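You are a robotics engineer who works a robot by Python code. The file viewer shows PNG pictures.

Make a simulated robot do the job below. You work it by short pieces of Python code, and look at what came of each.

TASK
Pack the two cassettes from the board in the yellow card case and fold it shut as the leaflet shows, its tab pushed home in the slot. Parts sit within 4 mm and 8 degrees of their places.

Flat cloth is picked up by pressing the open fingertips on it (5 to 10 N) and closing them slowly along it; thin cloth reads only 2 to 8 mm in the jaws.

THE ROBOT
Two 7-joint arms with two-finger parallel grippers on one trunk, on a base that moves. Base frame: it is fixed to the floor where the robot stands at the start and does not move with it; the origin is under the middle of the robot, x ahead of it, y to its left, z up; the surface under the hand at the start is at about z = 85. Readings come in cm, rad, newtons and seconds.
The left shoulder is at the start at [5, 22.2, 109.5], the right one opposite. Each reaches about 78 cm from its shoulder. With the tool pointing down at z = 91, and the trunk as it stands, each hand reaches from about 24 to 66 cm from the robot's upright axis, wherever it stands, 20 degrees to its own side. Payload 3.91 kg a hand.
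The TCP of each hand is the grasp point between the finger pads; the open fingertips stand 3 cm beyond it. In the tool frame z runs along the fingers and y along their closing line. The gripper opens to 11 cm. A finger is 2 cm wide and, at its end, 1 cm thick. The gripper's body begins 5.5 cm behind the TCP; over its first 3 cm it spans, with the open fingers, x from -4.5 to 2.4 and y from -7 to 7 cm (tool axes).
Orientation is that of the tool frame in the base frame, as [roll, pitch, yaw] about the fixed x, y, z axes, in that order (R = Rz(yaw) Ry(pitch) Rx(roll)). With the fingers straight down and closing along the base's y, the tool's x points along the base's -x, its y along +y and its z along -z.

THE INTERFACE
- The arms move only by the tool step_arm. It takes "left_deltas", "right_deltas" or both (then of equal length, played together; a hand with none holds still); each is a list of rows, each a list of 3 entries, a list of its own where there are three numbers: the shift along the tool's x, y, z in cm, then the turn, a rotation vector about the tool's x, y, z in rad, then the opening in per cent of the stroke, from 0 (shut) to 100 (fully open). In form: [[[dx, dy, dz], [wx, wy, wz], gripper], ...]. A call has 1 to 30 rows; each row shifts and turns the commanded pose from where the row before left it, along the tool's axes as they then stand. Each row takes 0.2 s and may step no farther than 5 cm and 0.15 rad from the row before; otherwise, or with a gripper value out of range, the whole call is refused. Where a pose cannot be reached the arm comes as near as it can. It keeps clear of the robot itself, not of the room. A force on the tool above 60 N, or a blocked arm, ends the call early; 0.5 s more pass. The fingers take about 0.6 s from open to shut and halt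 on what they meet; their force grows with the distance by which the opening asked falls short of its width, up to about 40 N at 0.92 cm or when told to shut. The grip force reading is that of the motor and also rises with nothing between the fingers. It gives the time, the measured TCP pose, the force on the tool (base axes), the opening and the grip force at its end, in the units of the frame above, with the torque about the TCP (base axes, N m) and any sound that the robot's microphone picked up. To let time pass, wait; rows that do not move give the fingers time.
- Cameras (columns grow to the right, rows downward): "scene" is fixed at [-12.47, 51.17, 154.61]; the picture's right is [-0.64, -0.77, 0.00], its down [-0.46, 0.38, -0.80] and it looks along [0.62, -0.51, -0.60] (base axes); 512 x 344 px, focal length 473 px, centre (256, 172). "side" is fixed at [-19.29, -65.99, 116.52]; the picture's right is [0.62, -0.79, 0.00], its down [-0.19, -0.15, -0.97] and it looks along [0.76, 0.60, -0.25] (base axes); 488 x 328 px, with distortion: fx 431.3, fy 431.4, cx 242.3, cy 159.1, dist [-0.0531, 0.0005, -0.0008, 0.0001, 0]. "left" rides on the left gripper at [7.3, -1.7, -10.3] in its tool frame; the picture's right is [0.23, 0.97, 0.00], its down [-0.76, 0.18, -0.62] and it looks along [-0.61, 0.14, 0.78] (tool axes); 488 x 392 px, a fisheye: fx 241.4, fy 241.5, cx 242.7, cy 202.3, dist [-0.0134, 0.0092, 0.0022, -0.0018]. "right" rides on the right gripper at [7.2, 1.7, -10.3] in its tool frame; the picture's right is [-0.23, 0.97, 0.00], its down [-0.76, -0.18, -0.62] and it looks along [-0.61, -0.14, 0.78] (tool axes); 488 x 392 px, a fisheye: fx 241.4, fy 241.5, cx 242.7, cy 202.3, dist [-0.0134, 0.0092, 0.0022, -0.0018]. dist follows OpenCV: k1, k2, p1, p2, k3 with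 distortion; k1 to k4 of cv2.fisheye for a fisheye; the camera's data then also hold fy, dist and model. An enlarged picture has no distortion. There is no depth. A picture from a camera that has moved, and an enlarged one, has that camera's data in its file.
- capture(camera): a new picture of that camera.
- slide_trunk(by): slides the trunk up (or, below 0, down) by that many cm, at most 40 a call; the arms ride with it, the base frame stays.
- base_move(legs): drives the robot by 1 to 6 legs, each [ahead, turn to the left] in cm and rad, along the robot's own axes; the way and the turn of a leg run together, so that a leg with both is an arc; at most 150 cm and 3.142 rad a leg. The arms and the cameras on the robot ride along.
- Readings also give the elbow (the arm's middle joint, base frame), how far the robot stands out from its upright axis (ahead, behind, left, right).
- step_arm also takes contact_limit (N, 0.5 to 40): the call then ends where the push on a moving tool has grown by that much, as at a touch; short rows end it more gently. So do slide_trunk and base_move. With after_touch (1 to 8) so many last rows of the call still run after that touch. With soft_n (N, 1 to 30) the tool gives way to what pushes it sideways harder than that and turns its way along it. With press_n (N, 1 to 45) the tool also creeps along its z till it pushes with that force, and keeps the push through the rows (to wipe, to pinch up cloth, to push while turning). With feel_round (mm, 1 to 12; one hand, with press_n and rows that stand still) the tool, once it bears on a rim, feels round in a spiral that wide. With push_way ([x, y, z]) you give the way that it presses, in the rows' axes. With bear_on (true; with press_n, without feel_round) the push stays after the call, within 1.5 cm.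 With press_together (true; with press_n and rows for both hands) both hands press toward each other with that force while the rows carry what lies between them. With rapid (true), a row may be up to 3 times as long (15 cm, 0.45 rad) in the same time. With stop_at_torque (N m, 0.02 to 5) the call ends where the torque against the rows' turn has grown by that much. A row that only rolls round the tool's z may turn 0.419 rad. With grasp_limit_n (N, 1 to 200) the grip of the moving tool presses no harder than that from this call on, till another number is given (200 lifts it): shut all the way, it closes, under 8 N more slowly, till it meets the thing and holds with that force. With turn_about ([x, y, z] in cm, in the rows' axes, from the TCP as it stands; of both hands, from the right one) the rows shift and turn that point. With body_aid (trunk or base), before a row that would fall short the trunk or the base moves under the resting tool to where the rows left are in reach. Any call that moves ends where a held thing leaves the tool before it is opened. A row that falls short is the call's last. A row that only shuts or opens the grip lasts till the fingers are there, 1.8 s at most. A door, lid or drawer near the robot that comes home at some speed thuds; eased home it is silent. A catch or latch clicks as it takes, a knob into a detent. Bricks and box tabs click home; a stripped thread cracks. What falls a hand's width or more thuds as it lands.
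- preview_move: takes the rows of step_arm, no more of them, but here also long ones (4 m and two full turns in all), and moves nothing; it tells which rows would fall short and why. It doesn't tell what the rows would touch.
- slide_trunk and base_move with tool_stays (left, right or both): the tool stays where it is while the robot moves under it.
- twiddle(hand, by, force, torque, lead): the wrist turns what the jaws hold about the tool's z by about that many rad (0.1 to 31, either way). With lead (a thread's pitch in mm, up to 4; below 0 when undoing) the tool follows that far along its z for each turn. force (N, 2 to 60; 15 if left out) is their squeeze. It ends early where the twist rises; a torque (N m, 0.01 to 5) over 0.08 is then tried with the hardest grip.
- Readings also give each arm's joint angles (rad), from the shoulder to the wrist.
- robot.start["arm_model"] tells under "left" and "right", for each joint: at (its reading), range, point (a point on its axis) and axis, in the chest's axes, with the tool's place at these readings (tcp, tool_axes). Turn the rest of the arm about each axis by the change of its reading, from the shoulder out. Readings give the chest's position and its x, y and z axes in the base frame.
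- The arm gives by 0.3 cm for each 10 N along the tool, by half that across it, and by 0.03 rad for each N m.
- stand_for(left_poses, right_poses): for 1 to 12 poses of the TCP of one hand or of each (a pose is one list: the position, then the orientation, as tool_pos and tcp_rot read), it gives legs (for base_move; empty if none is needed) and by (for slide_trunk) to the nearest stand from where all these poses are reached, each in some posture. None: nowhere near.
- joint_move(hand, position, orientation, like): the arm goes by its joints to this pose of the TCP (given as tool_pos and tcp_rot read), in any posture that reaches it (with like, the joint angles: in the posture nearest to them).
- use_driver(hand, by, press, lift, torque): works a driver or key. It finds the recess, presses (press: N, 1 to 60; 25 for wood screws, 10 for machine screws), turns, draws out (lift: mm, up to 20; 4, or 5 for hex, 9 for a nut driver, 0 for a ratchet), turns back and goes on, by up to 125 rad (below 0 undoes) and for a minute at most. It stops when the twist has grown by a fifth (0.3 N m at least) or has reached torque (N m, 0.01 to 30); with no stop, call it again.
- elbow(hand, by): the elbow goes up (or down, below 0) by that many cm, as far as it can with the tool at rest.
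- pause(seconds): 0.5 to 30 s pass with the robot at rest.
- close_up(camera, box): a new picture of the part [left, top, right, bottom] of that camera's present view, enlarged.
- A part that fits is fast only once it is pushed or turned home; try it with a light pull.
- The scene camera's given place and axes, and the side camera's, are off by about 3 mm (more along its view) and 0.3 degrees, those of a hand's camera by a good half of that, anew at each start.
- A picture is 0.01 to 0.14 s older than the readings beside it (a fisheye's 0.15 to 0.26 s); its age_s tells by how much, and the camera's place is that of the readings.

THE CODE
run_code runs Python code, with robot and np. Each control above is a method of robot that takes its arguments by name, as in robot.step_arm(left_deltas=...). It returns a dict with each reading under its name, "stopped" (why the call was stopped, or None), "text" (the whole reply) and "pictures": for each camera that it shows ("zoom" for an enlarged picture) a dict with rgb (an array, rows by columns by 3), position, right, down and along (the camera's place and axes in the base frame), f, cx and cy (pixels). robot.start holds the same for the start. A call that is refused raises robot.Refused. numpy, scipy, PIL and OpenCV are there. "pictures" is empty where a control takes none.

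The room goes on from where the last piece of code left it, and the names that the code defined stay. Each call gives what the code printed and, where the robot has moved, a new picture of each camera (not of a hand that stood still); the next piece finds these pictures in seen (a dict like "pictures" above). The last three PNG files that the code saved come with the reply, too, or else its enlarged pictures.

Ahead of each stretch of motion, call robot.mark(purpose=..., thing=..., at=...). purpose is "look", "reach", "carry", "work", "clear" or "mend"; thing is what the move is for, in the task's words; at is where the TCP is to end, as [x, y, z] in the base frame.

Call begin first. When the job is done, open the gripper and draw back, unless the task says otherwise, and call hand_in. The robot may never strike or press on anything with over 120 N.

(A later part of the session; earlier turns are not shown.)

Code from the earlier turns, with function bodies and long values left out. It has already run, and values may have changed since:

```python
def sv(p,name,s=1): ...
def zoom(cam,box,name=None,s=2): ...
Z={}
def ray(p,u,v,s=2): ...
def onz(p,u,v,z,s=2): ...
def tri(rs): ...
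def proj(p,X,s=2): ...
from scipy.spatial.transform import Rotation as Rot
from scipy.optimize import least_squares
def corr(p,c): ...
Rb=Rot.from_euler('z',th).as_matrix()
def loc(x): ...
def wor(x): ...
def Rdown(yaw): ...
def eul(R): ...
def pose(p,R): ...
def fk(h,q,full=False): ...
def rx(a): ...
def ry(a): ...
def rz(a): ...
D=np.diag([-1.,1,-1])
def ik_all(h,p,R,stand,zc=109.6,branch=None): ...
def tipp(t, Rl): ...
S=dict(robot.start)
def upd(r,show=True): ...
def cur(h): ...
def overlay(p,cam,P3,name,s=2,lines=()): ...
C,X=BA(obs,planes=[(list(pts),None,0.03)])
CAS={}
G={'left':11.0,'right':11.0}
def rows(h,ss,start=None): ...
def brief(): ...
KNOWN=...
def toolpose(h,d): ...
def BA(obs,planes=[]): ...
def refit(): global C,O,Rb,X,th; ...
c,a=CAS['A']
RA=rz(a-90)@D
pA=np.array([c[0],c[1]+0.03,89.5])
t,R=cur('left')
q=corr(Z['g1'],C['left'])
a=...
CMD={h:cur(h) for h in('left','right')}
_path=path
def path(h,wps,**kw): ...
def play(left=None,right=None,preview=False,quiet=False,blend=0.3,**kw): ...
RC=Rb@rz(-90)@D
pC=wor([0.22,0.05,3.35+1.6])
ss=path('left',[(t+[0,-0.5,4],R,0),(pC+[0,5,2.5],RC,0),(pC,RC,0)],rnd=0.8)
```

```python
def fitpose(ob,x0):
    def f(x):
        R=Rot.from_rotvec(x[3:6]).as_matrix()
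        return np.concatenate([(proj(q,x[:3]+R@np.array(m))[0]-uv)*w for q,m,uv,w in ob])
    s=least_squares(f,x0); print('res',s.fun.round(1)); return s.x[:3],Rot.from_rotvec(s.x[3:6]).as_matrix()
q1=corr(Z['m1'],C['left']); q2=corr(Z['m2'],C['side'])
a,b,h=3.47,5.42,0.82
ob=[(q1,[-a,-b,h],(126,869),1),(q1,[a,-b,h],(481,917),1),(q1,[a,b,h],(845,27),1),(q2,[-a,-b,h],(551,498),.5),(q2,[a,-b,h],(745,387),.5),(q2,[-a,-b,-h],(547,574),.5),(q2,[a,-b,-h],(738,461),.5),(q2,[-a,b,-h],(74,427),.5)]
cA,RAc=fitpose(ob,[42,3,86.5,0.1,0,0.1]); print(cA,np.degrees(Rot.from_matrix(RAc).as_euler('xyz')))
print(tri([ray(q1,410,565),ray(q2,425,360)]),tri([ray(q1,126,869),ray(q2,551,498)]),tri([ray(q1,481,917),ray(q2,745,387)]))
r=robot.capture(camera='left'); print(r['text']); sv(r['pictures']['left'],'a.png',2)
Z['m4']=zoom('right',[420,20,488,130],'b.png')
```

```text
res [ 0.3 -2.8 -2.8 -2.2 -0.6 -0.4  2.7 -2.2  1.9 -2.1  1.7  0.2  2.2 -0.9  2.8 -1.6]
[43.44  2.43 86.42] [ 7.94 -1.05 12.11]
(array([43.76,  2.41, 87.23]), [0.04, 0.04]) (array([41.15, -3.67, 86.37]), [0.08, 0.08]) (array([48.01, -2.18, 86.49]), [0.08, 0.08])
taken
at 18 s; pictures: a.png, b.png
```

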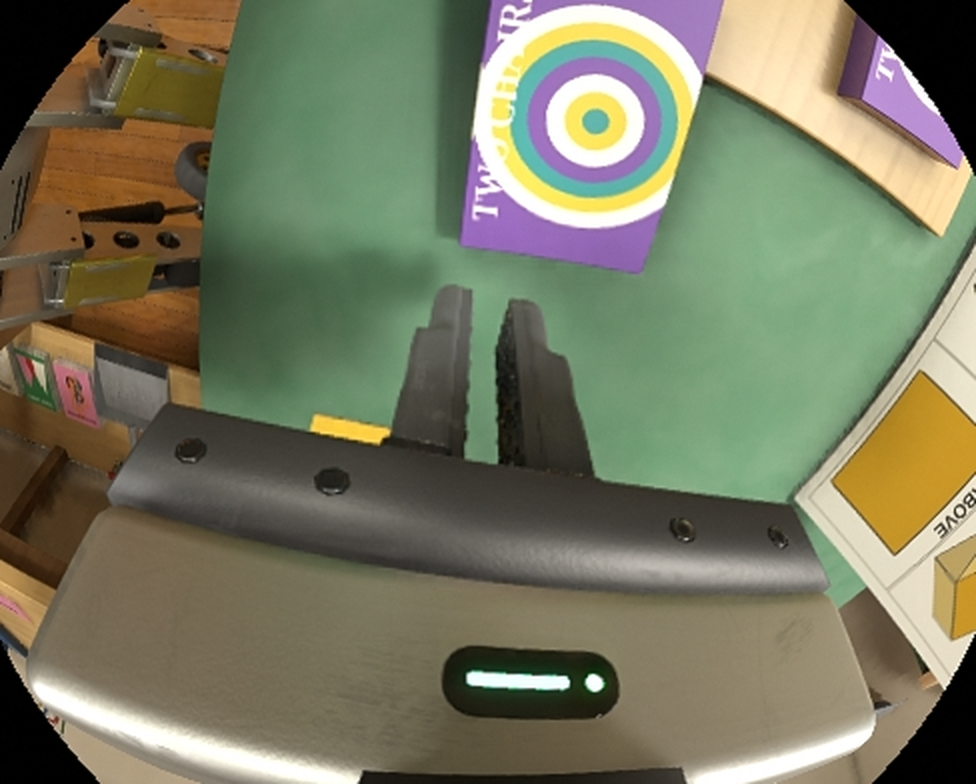

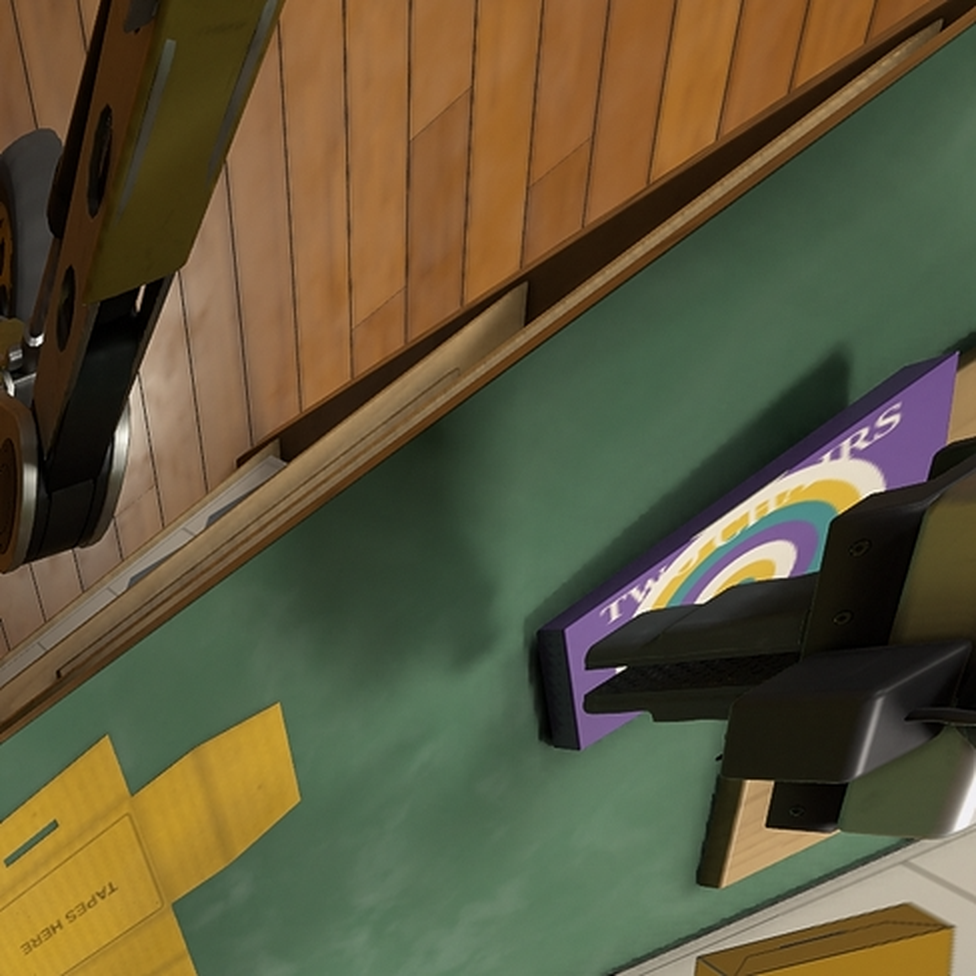

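```python
Rg=RAc@rz(-90)@D; n=RAc[:,2]; pg=cA+[0,0,0.08]+2.4*n
G['left']=9.5
t,R=CMD['left']
ss=path('left',[(pg+3.6*n,Rg,9.5)],n=5)
ss+=path('left',[(pg,Rg,8.6)],n=3,start=ss[-1])
if play(left=ss,preview=True):
    robot.mark(purpose='mend',thing='first cassette',at=list(pg))
    r=play(left=ss,grasp_limit_n=200)
    Z['g1']=zoom('left',[140,40,370,250],'a.png')
    zoom('side',[140,150,225,207],'b.png')
```

```text
every row is in reach
left err [-0.07  0.15 -0.08] [-0.23  0.12  0.1 ]
t 19.8 stopped None []
left tcp [43.38  2.24 88.79] tip(box) [ 5.63 30.5   0.82] rot [-83.89  -0.06   7.79] F [-0.13 -0.29  0.3 ] M [0.   0.   0.01] gap 8.64 0.0 q [1.145, 1.203, -1.164, 2.238, 1.443, -1.803, 0.0]
right tcp [ 29.59 -43.17 115.94] tip(box) [-12.96 -13.57  27.94] rot [-26.82   0.07  -0.  ] F [ 0.92  0.1  -0.1 ] M [-0.03  0.   -0.04] gap 10.99 0.0 q [2.121, 0.775, -1.388, 1.78, -1.023, 2.011, -1.974]
at 20 s; pictures: scene, left, side, a.png, b.png
```

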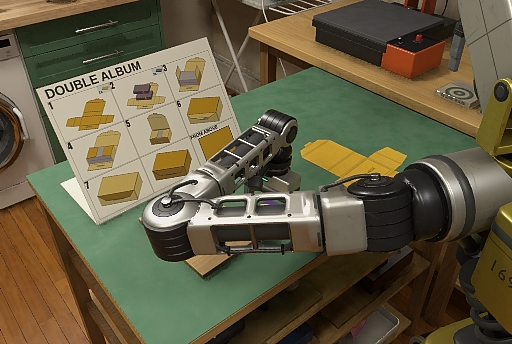

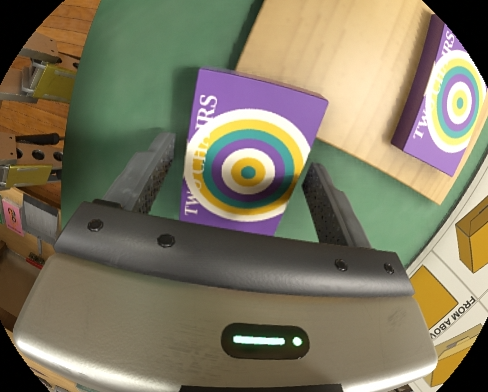

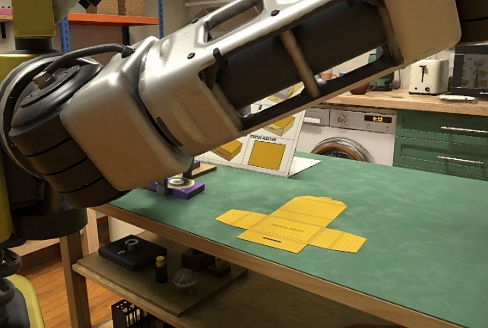

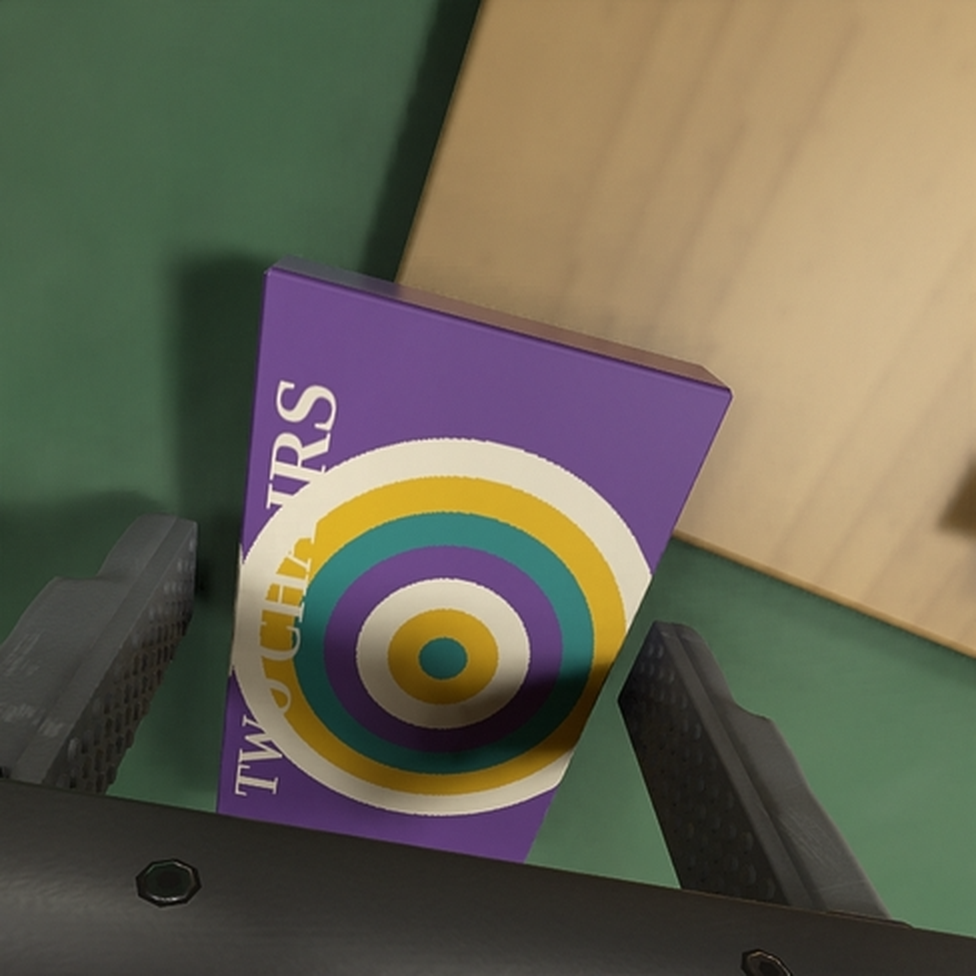

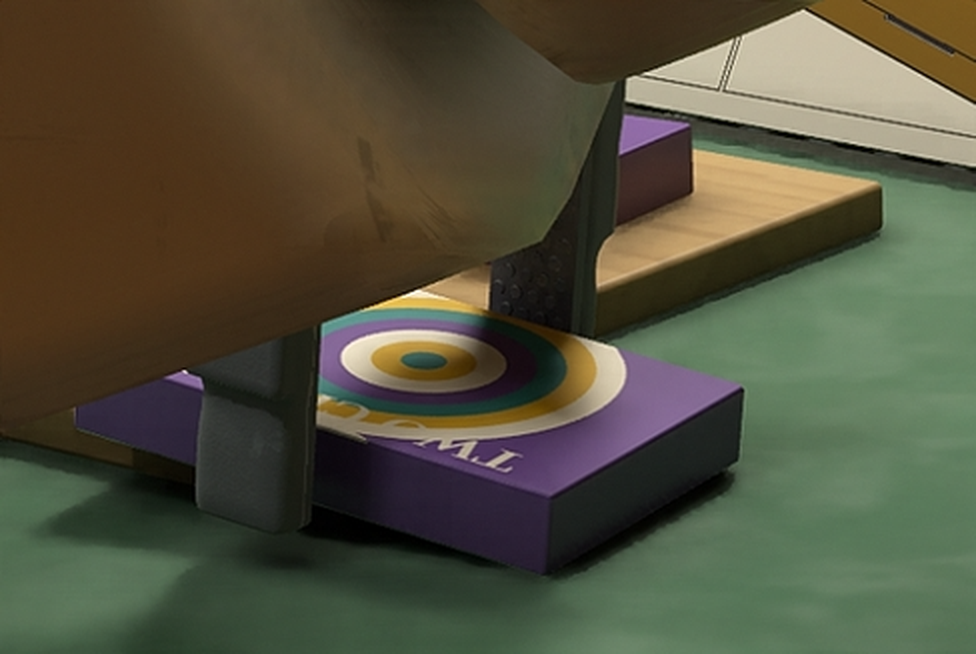

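```python
robot.mark(purpose='mend',thing='first cassette',at=list(pg))
r=play(left=[(*CMD['left'],0)])
Z['g1']=zoom('left',[140,40,370,250],'a.png')
robot.mark(purpose='carry',thing='first cassette',at=list(wor([0.22,0,3.35])))
t,R=CMD['left']
r=play(left=path('left',[(t+[0,-0.3,1.3],R,0),(t+[-0.3,-4,2.2],RC,0)],n=4,rnd=0.3))
Z['g2']=zoom('left',[140,40,370,250],'b.png')
```

```text
left err [-0.05  0.08 -0.04] [-0.16  0.08  0.07]
t 20.8 stopped None []
left tcp [43.38  2.22 88.81] tip(box) [ 5.63 30.48  0.84] rot [-83.89  -0.06   7.79] F [0.11 0.09 0.8 ] M [-0.03  0.01  0.  ] gap 6.89 39.6 q [1.145, 1.204, -1.162, 2.239, 1.442, -1.803, 0.0]
right tcp [ 29.58 -43.18 115.94] tip(box) [-12.97 -13.58  27.94] rot [-26.82   0.07  -0.  ] F [0.  0.  0.8] M [ 0.01  0.01 -0.02] gap 10.99 0.1 q [2.121, 0.775, -1.388, 1.78, -1.023, 2.011, -1.974]
left err [-0.16 -0.21  0.15] [-0.04 -0.21 -0.3 ]
t 22.1 stopped None []
left tcp [42.99 -2.06 91.19] tip(box) [ 4.79 25.86  3.19] rot [-90.3   -0.21  -0.06] F [ 0.04 -0.61 -0.4 ] M [-0.01 -0.01  0.02] gap 6.89 39.9 q [1.176, 1.136, -1.101, 2.25, 1.506, -1.756, -0.038]
right tcp [ 29.59 -43.18 115.93] tip(box) [-12.96 -13.58  27.93] rot [-26.82   0.07  -0.  ] F [ 0.37  0.66 -0.6 ] M [ 0.01 -0.01 -0.02] gap 10.99 0.0 q [2.121, 0.775, -1.388, 1.78, -1.023, 2.011, -1.974]
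at 22 s; pictures: scene, left, side, a.png, b.png
```

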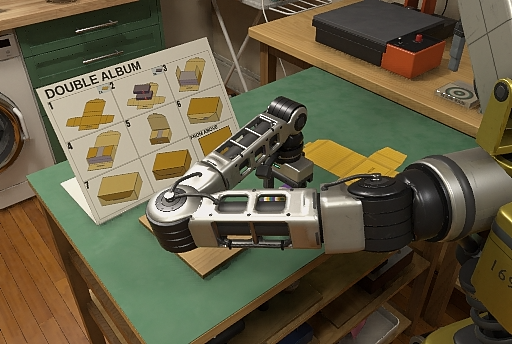

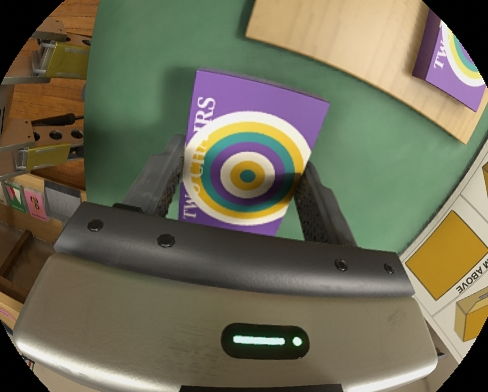

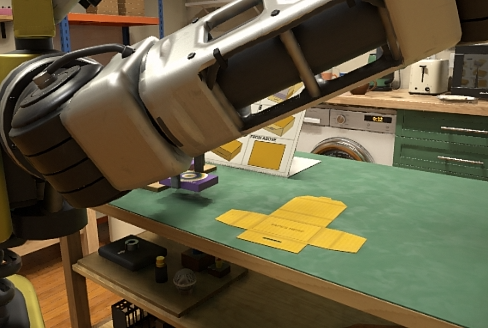

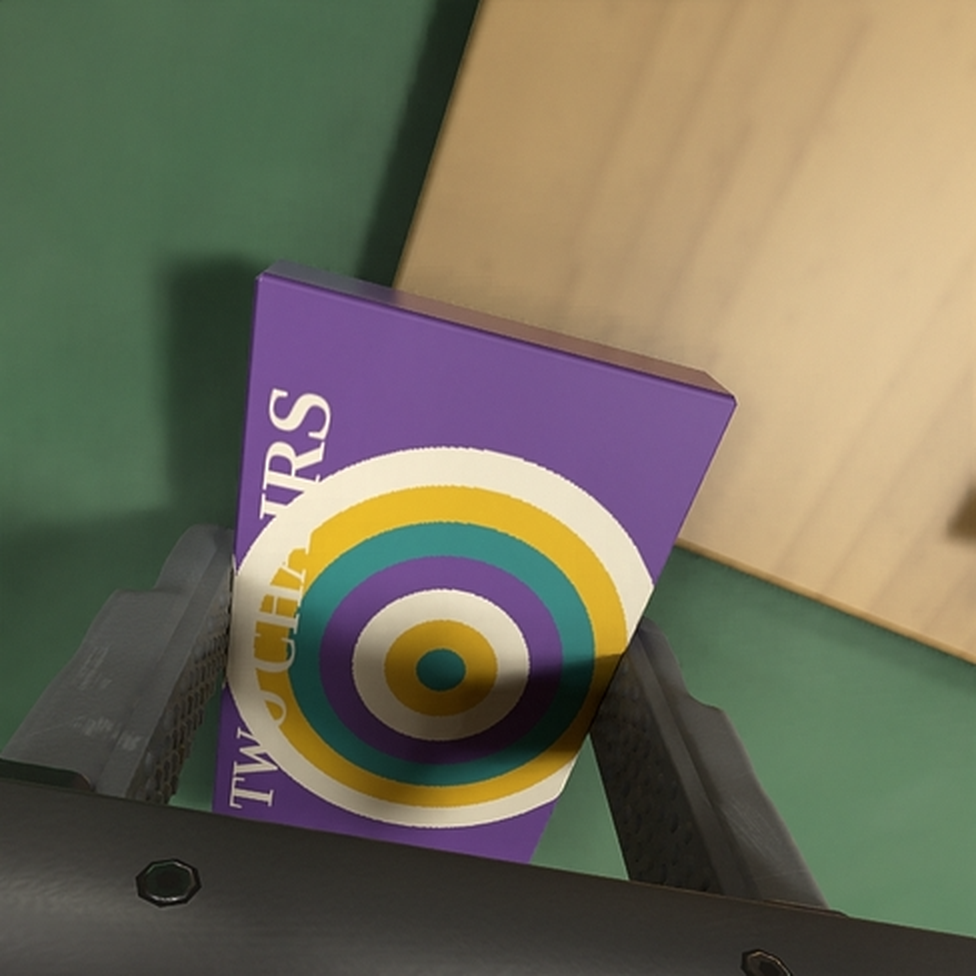

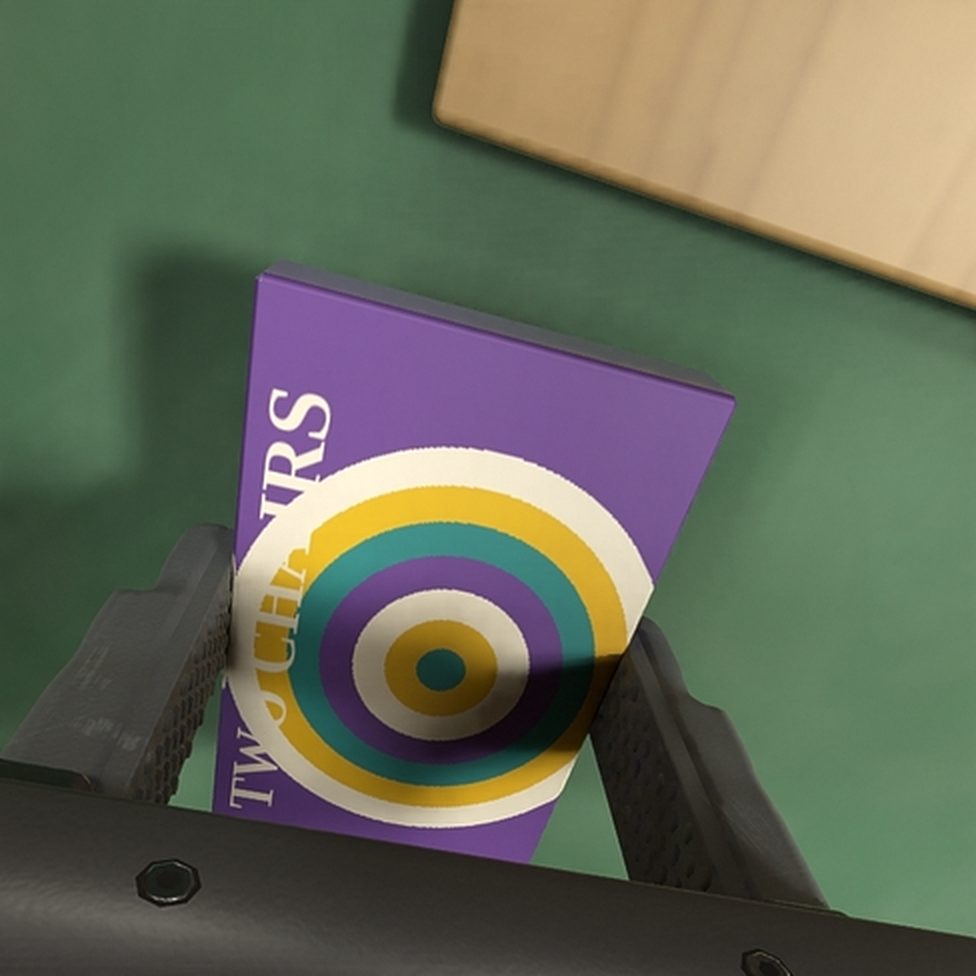

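```python
t,R=cur('left'); q=corr(Z['g2'],C['left'])
ob=[(q,[-3.48,5.43,0.83],(258,277),1),(q,[3.48,5.43,0.83],(736,403),1),(q,[-3.48,5.43,-0.83],(275,260),.5),(q,[3.48,5.43,-0.83],(707,371),.5)]
for z in (1.3,1.5):
    a=onz(q,258,277,t[2]-z); b=onz(q,736,403,t[2]-z); print(z,(a-t)@R,(b-t)@R,(onz(q,440,669,t[2]-z)-t)@R)
pC=wor([0.22,0.1,3.3+1.3])
ss=path('left',[(pC+[0,4,1.0],RC,0),(pC,RC,0)],rnd=0.8,vmax=3)
if play(left=ss,preview=True):
    r=play(left=ss)
    Z['g2']=zoom('left',[120,10,390,250]); print(overlay(Z['g2'],'left',X,'a.png'))
    zoom('side',[232,190,342,258],'b.png',2)
```

```text
1.3 [ 5.33 -3.54  1.28] [5.34 3.29 1.31] [0.04 0.22 1.3 ]
1.5 [ 5.3  -3.57  1.48] [5.31 3.38 1.51] [-0.08  0.26  1.5 ]
every row is in reach
left err [ 0.14  0.06 -0.2 ] [-0.04 -0.21 -0.3 ]
t 24.6 stopped None []
left tcp [ 41.36 -28.09  89.4 ] tip(box) [0.37 0.15 1.4 ] rot [-90.3   -0.21  -0.06] F [-0.35 -0.46 -0.7 ] M [-0.01  0.   -0.05] gap 6.89 39.7 q [1.395, 0.229, -1.396, 1.637, 1.405, -1.716, 0.274]
right tcp [ 29.59 -43.18 115.94] tip(box) [-12.96 -13.58  27.94] rot [-26.82   0.07  -0.  ] F [-0.19  0.12  0.3 ] M [ 0.    0.02 -0.02] gap 10.99 0.1 q [2.121, 0.775, -1.388, 1.778, -1.023, 2.012, -1.974]
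{'LwallF': (327, 137), 'RflapB': (419, 948), 'RflapF': (283, 930), 'RwallB': (464, 890), 'RwallF': (268, 860), 'baseBL': (634, 470), 'baseBR': (492, 823), 'baseFL': (304, 380), 'baseFR': (271, 786), 'frontL': (116, 332), 'frontR': (153, 765), 'lidR': (795, 872), 'lipR': (879, 845), 'mBL': (616, 489), 'mBR': (489, 814), 'mFL': (335, 413), 'mFR': (294, 779), 'slot1': (234, 553), 'slot2': (215, 549), 'slot3': (214, 670), 'slot4': (233, 674), 'tabR': (955, 795), 'tabR0': (923, 800)}
at 25 s; pictures: scene, left, side, a.png, b.png
```

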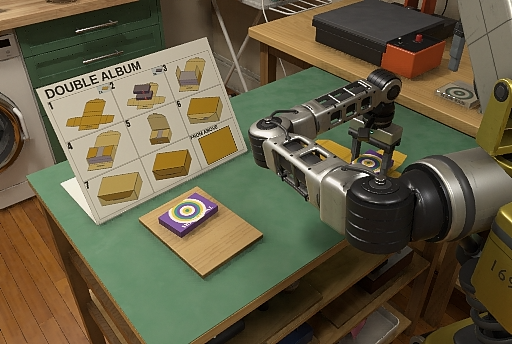

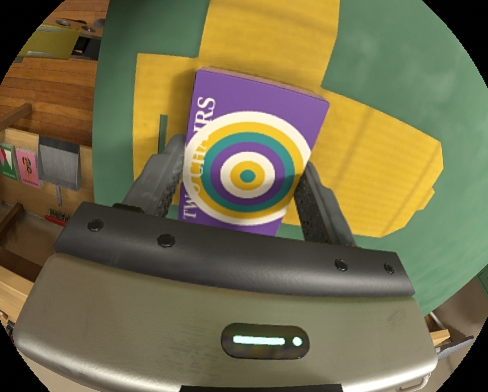

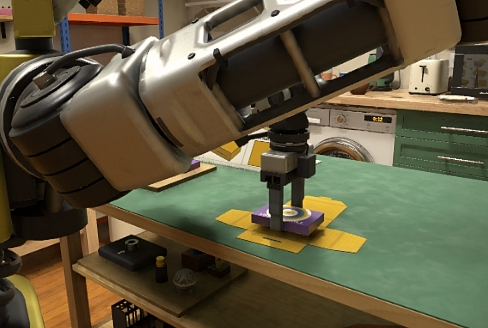

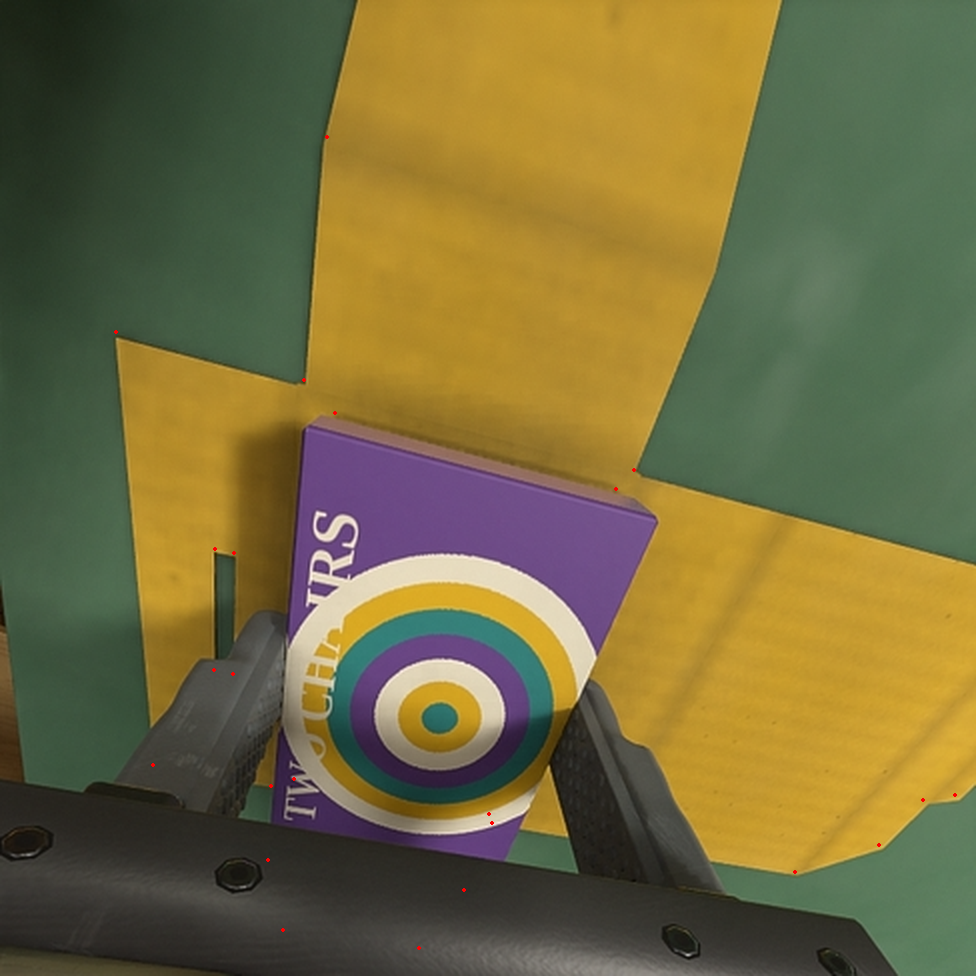

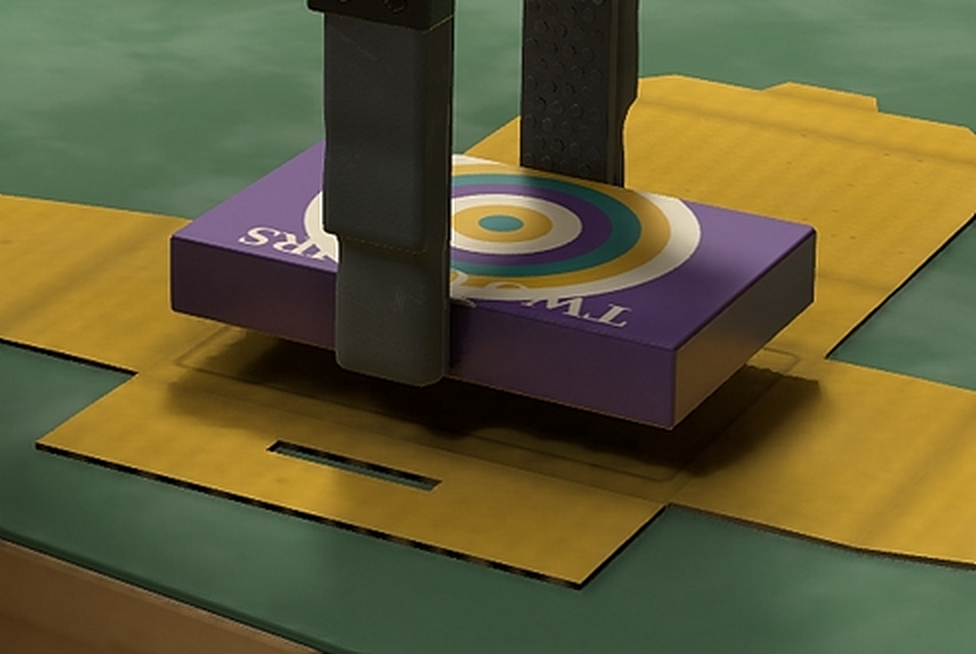

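```python
M={'frontL':(-7.69,5.69),'frontR':(-7.69,-5.69),'baseFL':(-3.865,5.745),'baseFR':(-3.865,-5.745),'baseBL':(3.865,5.745),'baseBR':(3.865,-5.745),'LflapF':(-2.92,13.51),'LflapB':(2.92,13.51),'RflapF':(-2.92,-13.51),'RflapB':(2.92,-13.51),'lidL':(16.02,5.69),'lidR':(16.02,-5.69),'lipL':(18.19,3.73),'lipR':(18.19,-3.73),'tabL':(19.1,1.07),'tabR':(19.1,-1.07),'slot1':(-5.24,1.74),'slot2':(-5.73,1.74),'slot3':(-5.73,-1.74),'slot4':(-5.24,-1.74)}
M={k:np.array([*v,0.0]) for k,v in M.items()}
q=corr(Z['g2'],C['left'])
ob=[(q,M[k],v,1) for k,v in {'frontL':(116,338),'baseFL':(304,386),'baseBL':(636,473),'slot2':(214,552),'slot1':(235,556),'lidR':(796,874),'lipR':(882,848)}.items()]
o2,R2=fitpose(ob,[41,-28,85,0,0,0.1]); print(o2,np.degrees(Rot.from_matrix(R2).as_euler('xyz')))
ps=zoom('side',[232,190,342,258]); qs=corr(ps,C['side'])
ob=[(qs,M[k],v,1) for k,v in {'frontL':(36,441),'frontR':(581,583),'baseFL':(137,372),'baseFR':(669,503),'baseBR':(827,358),'slot2':(267,448),'slot3':(434,490),'lipL':(676,75)}.items()]
print([ (proj(qs,o2+R2@m)[0]-v).round(1) for _,m,v,_ in ob]); dsi=np.mean([(proj(qs,o2+R2@m)[0]-v) for _,m,v,_ in ob],0)
a,b,h=3.48,5.43,0.83
ob=[(q,[-a,b,h],(303,429),1),(q,[a,b,h],(658,521),1)]+[(qs,m,np.array(v)+dsi,1) for m,v in [([-a,b,h],(170,237)),([-a,b,-h],(172,310)),([-a,-b,h],(673,350)),([-a,-b,-h],(671,429)),([a,-b,h],(816,227)),([a,-b,-h],(813,301))]]
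c2,Rc2=fitpose(ob,[41,-28,87,0,0,0.1]); print((c2-o2)@R2,np.degrees(Rot.from_matrix(R2.T@Rc2).as_euler('xyz')),(c2-cur('left')[0])@cur('left')[1])
```

```text
res [ 0.1  0.2 -1.1 -1.4  0.1  0.2  1.3  0.3  0.   0.6  0.5  0.2 -0.7  0.1]
[ 41.06 -28.31  85.03] [ 0.87 -0.25  6.38]
[array([ 5.5, -7.2]), array([ 3.3, -1.9]), array([ 4.5, -9.2]), array([ 4.6, -3.9]), array([-0.2, -5.6]), array([ 4. , -4.7]), array([ 0.2, -3.7]), array([ -1.4, -12. ])]
res [ 1.9  0.2 -1.3  1.  -0.9 -2.3 -2.3  1.9  1.2 -1.4  0.7  2.3 -0.4 -2.1 -0.5  1.1]
[ 0.13 -0.08  2.03] [-0.62 -0.41 -0.36] [-0.3  -0.21  2.35]
at 25 s; pictures: 084_zoom.png
```

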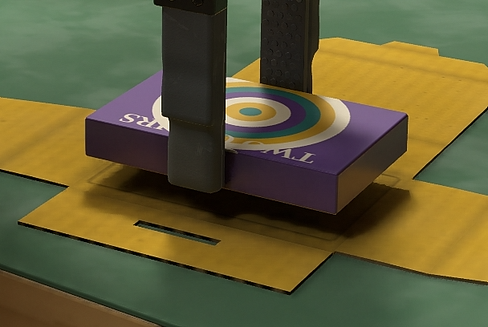

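```python
t,R=CMD['left']; R2_=rz(0.3)@R
ss=path('left',[(t+Rb@[0.06,0.04,-0.8],R2_,0)],n=2)
ss+=path('left',[(t+Rb@[0.06,0.04,-1.7],R2_,0)],n=6,ease=False,start=ss[-1])
r=play(left=ss,contact_limit=3)
Z['g2']=zoom('left',[120,10,390,250],'a.png')
zoom('side',[232,190,342,258],'b.png',2);
```

```text
left err [-0.05 -0.09  0.5 ] [ 0.02 -0.03  0.06]
t 26.6 stopped stopped in row 8 (left hand): the force on the tool changed by as much as was asked; the commanded pose now lies on the row's line, as far along as the tool got ["stopped in row 8 (left hand): the force on the tool changed by as much as was asked; the commanded pose now lies on the row's line, as far along as the tool got"]
left tcp [ 41.28 -28.19  88.34] tip(box) [0.28 0.06 0.34] rot [-89.73  -0.09   0.  ] F [-0.02 -0.2   1.1 ] M [0.06 0.03 0.  ] gap 6.89 40.0 q [1.374, 0.232, -1.41, 1.635, 1.382, -1.698, 0.279]
right tcp [ 29.58 -43.18 115.93] tip(box) [-12.97 -13.58  27.93] rot [-26.82   0.07  -0.  ] F [ 0.42  0.16 -0.5 ] M [ 0.01 -0.02  0.01] gap 10.99 0.1 q [2.121, 0.775, -1.388, 1.778, -1.021, 2.012, -1.974]
at 27 s; pictures: scene, left, side, a.png, b.png
```

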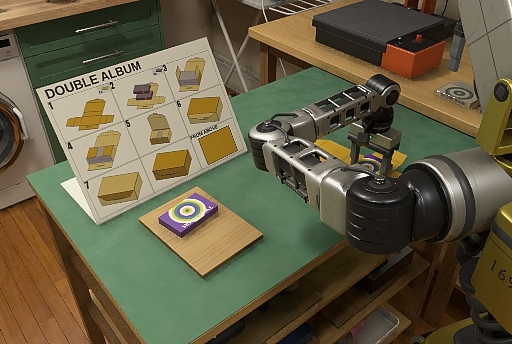

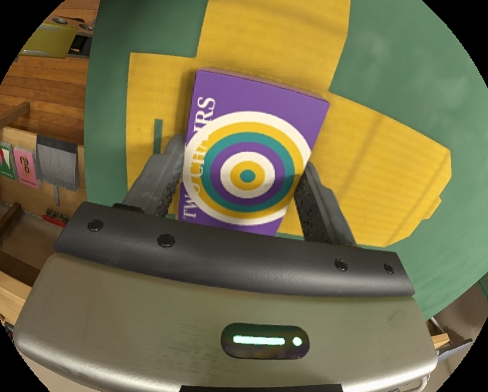

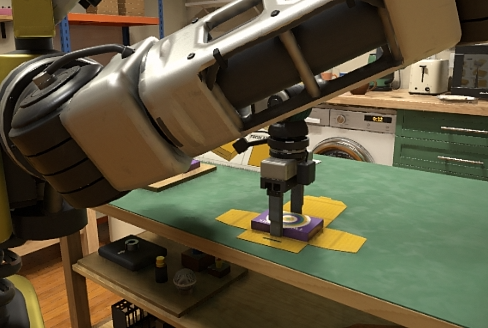

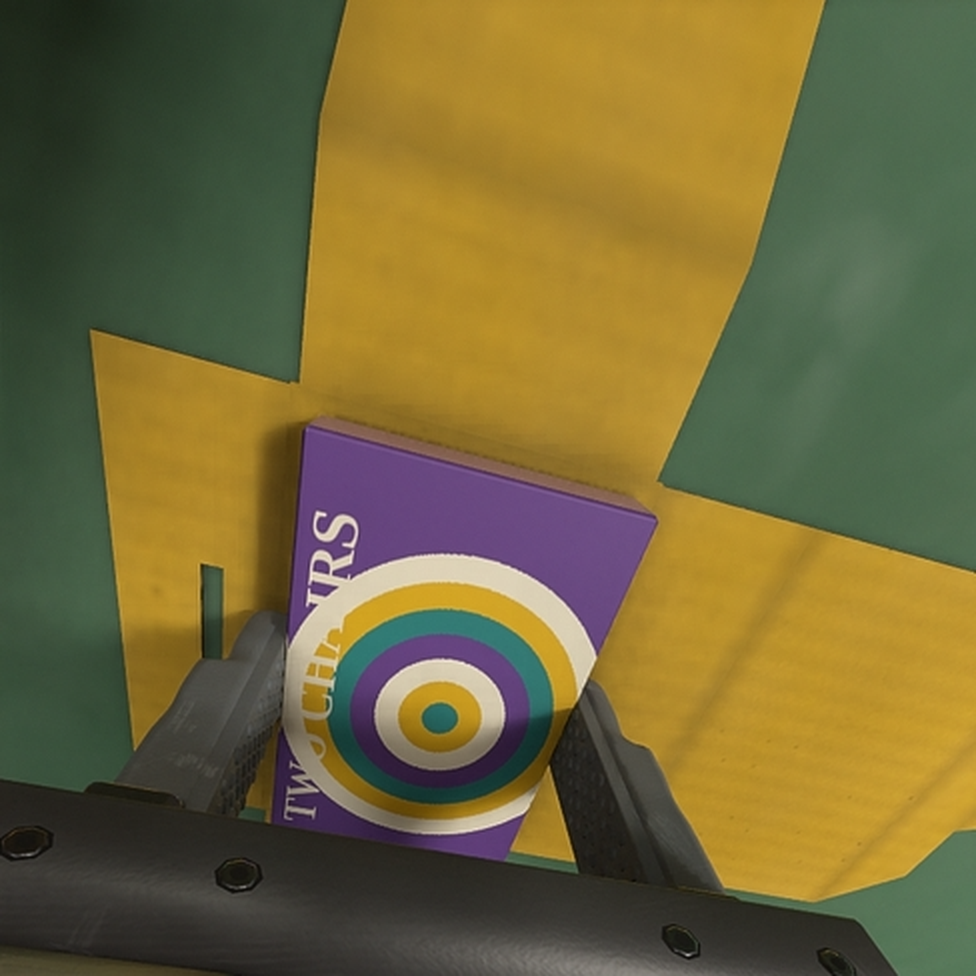

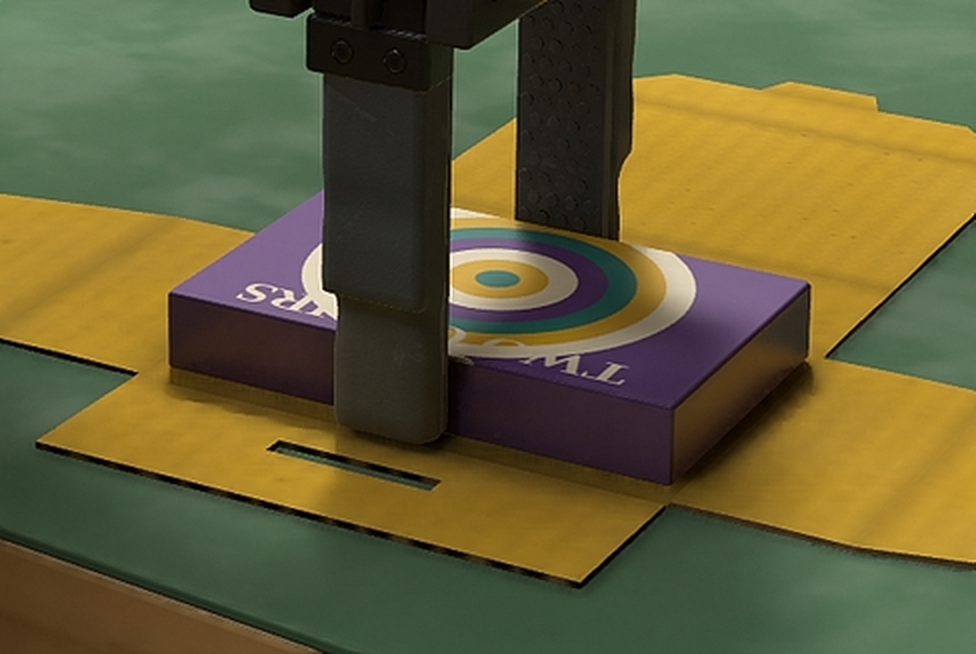

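```python
tA,RA_=cur('left')
t,R=CMD['left']
c,a=CAS['B']; RB=rz(a-90)@D; pB=np.array([c[0]+0.05,c[1],89.4])
robot.mark(purpose='clear',thing='first cassette',at=list(t+[0,0,4]))
play(left=[(t,R,8.8)],quiet=True)
t,R=CMD['left']
ss=path('left',[(t+[0,0,3],R,8.8),(t+[1,5,5],R,8.8),(pB+[-1,-3,4.5],RB,8.8),(pB+[0,0,2.6],RB,8.8)],rnd=0.6,vmax=3.6)
if play(left=ss,preview=True):
    robot.mark(purpose='reach',thing='second cassette',at=list(pB))
    r=play(left=ss)
    Z['cl4']=zoom('left',[140,40,370,250]); print(overlay(Z['cl4'],'left',X,'a.png'))
    zoom('side',[232,190,342,258],'b.png',2)
    Z['r3']=zoom('right',[300,60,400,150]); overlay(Z['r3'],'right',X,'c.png')
```

```text
every row is in reach
left err [ 0.01  0.11 -0.14] [-0.08  0.14 -0.21]
t 30.6 stopped None []
left tcp [54.63 14.52 91.86] tip(box) [18.12 41.09  3.86] rot [-85.95   0.14  -0.07] F [ 0.17 -0.32 -0.5 ] M [-0.03 -0.01 -0.01] gap 8.79 0.1 q [1.356, 1.435, -1.29, 1.763, 1.559, -1.644, -0.707]
right tcp [ 29.58 -43.18 115.94] tip(box) [-12.97 -13.58  27.94] rot [-26.82   0.07  -0.  ] F [-0.5   0.05 -0.2 ] M [0.   0.01 0.  ] gap 10.99 0.1 q [2.121, 0.775, -1.388, 1.78, -1.023, 2.011, -1.974]
{'A_BL': (79, 19), 'A_BR': (68, 666), 'B_BL': (698, 358), 'B_BR': (512, 814), 'B_FL': (296, 253), 'B_FR': (241, 765), 'B_c': (445, 603)}
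at 31 s; pictures: scene, left, side, a.png, b.png, c.png
```

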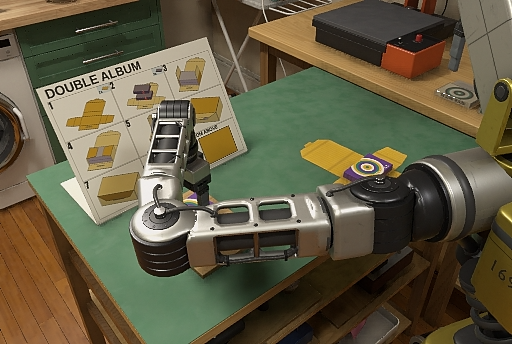

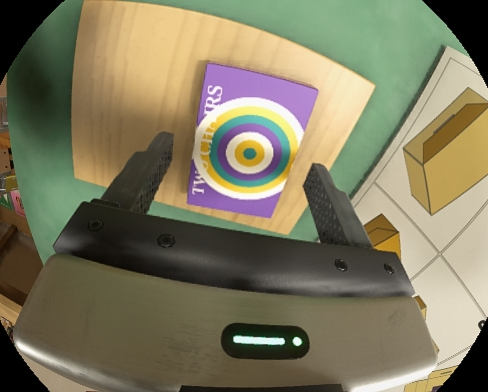

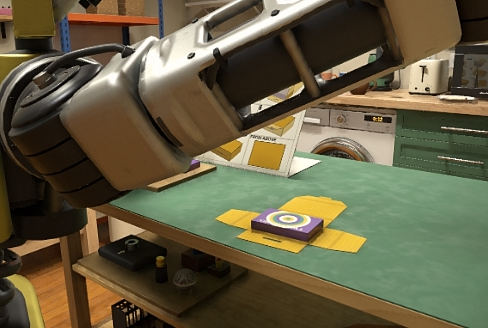

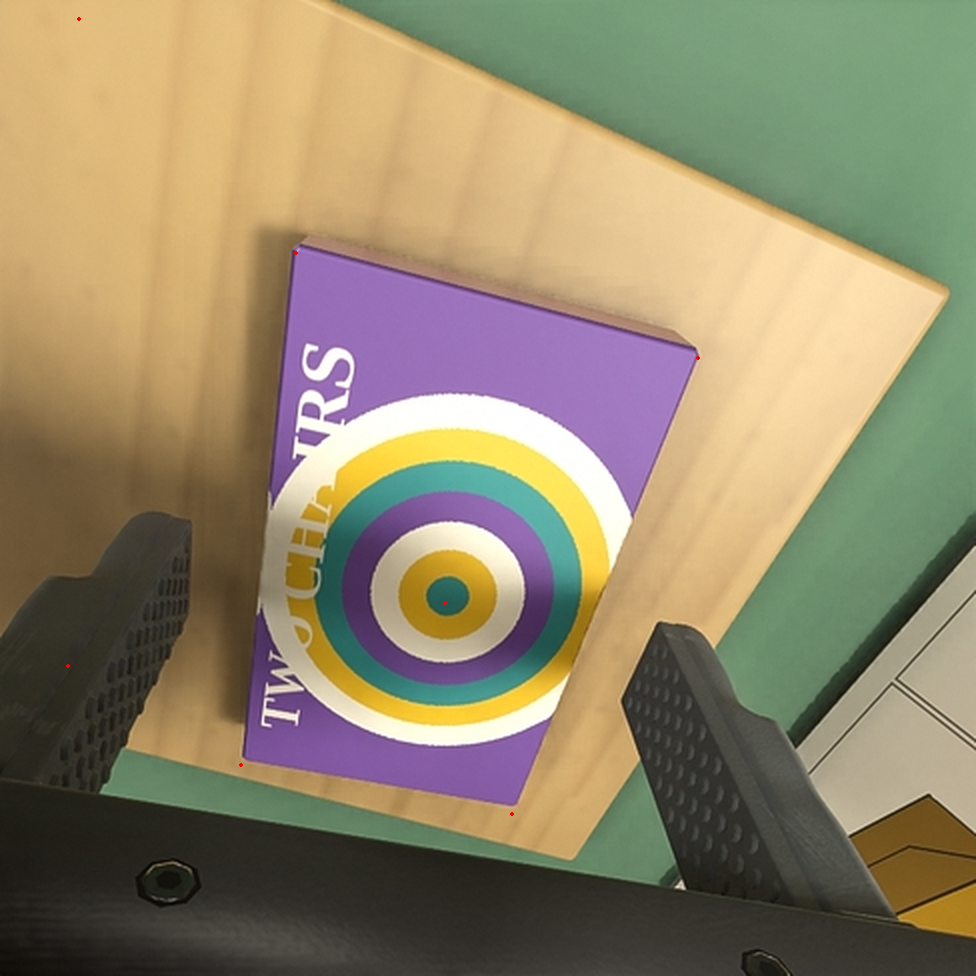

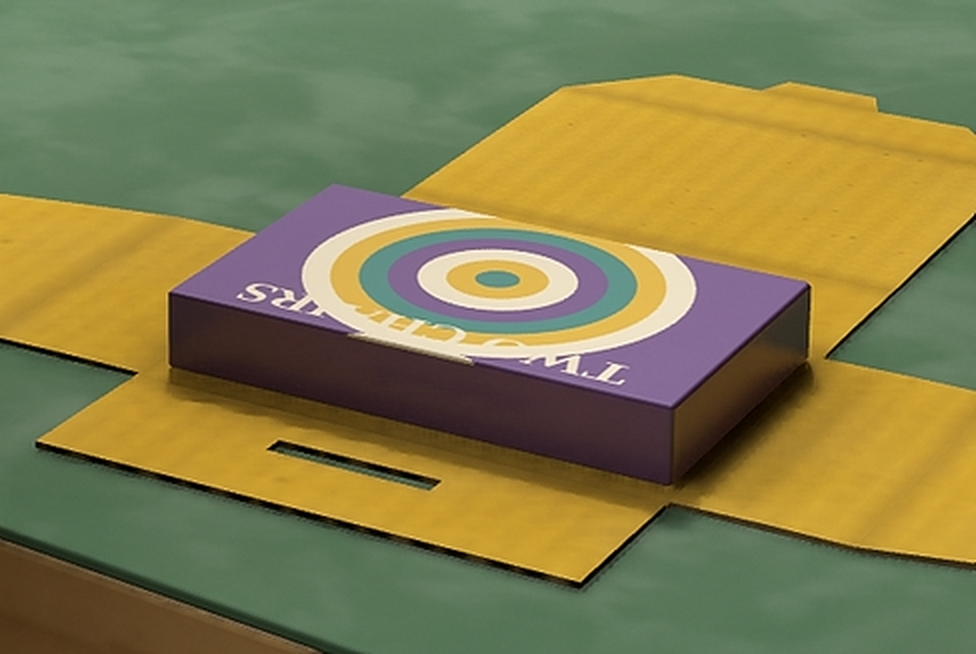

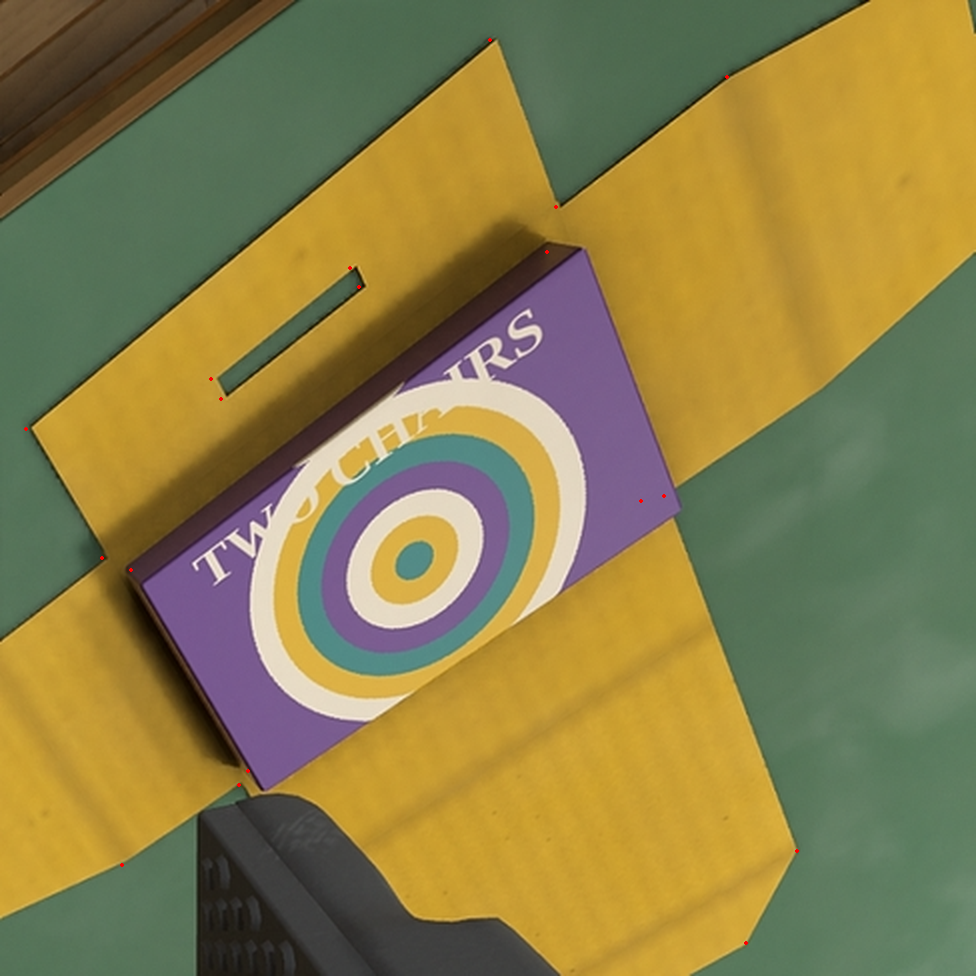

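```python
pB=np.array([54.65,14.55,89.42])
r=play(left=path('left',[(pB,RB,8.6)],n=3)+[(pB,RB,0)])
Z['g1']=zoom('left',[140,40,370,250],'a.png')
if 6.7<S['left_finger_gap']<7.1:
    pC=wor([0.26,0.06,3.34+1.7+0.9])
    ss=path('left',[(pB+[0,-0.3,2],RB,0),(pB+[-2,-6,3.2],RB,0)],n=5,rnd=0.3,ease=False)
    ss+=path('left',[(pC+[0.5,5,1.2],RC,0),(pC,RC,0)],rnd=0.8,vmax=3,start=ss[-1])
    if play(left=ss,preview=True):
        robot.mark(purpose='carry',thing='second cassette',at=list(wor([0.26,0.06,5.04])))
        r=play(left=ss)
        Z['g2']=zoom('left',[120,10,390,250],'b.png')
        ps=zoom('side',[232,190,342,258],'c.png',2)
```

```text
left err [ 0.01  0.06 -0.17] [-0.03  0.15  0.13]
t 32.4 stopped None []
left tcp [54.65 14.61 89.25] tip(box) [18.15 41.18  1.25] rot [-85.61   0.15  -0.01] F [-0.54 -0.34  0.1 ] M [-0.03  0.    0.  ] gap 6.9 40.3 q [1.304, 1.435, -1.314, 1.763, 1.536, -1.571, -0.703]
right tcp [ 29.59 -43.17 115.94] tip(box) [-12.96 -13.57  27.94] rot [-26.82   0.07  -0.  ] F [-0.4   0.95  0.1 ] M [-0.02  0.   -0.02] gap 10.99 0.0 q [2.121, 0.775, -1.388, 1.78, -1.023, 2.011, -1.974]
every row is in reach
left err [ 0.17  0.07 -0.17] [-0.17 -0.05  0.38]
t 36.8 stopped None []
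left tcp [ 41.43 -28.11  90.77] tip(box) [0.43 0.12 2.77] rot [-89.62  -0.04  -0.17] F [-0.58  0.26 -0.5 ] M [-0.01  0.04 -0.03] gap 6.9 39.8 q [1.44, 0.234, -1.403, 1.639, 1.45, -1.712, 0.288]
right tcp [ 29.59 -43.18 115.94] tip(box) [-12.96 -13.58  27.94] rot [-26.82   0.07  -0.  ] F [-0.08  0.21 -0.4 ] M [0.02 0.02 0.01] gap 10.99 0.1 q [2.121, 0.775, -1.388, 1.78, -1.023, 2.012, -1.974]
at 37 s; pictures: scene, left, side, a.png, b.png, c.png
```

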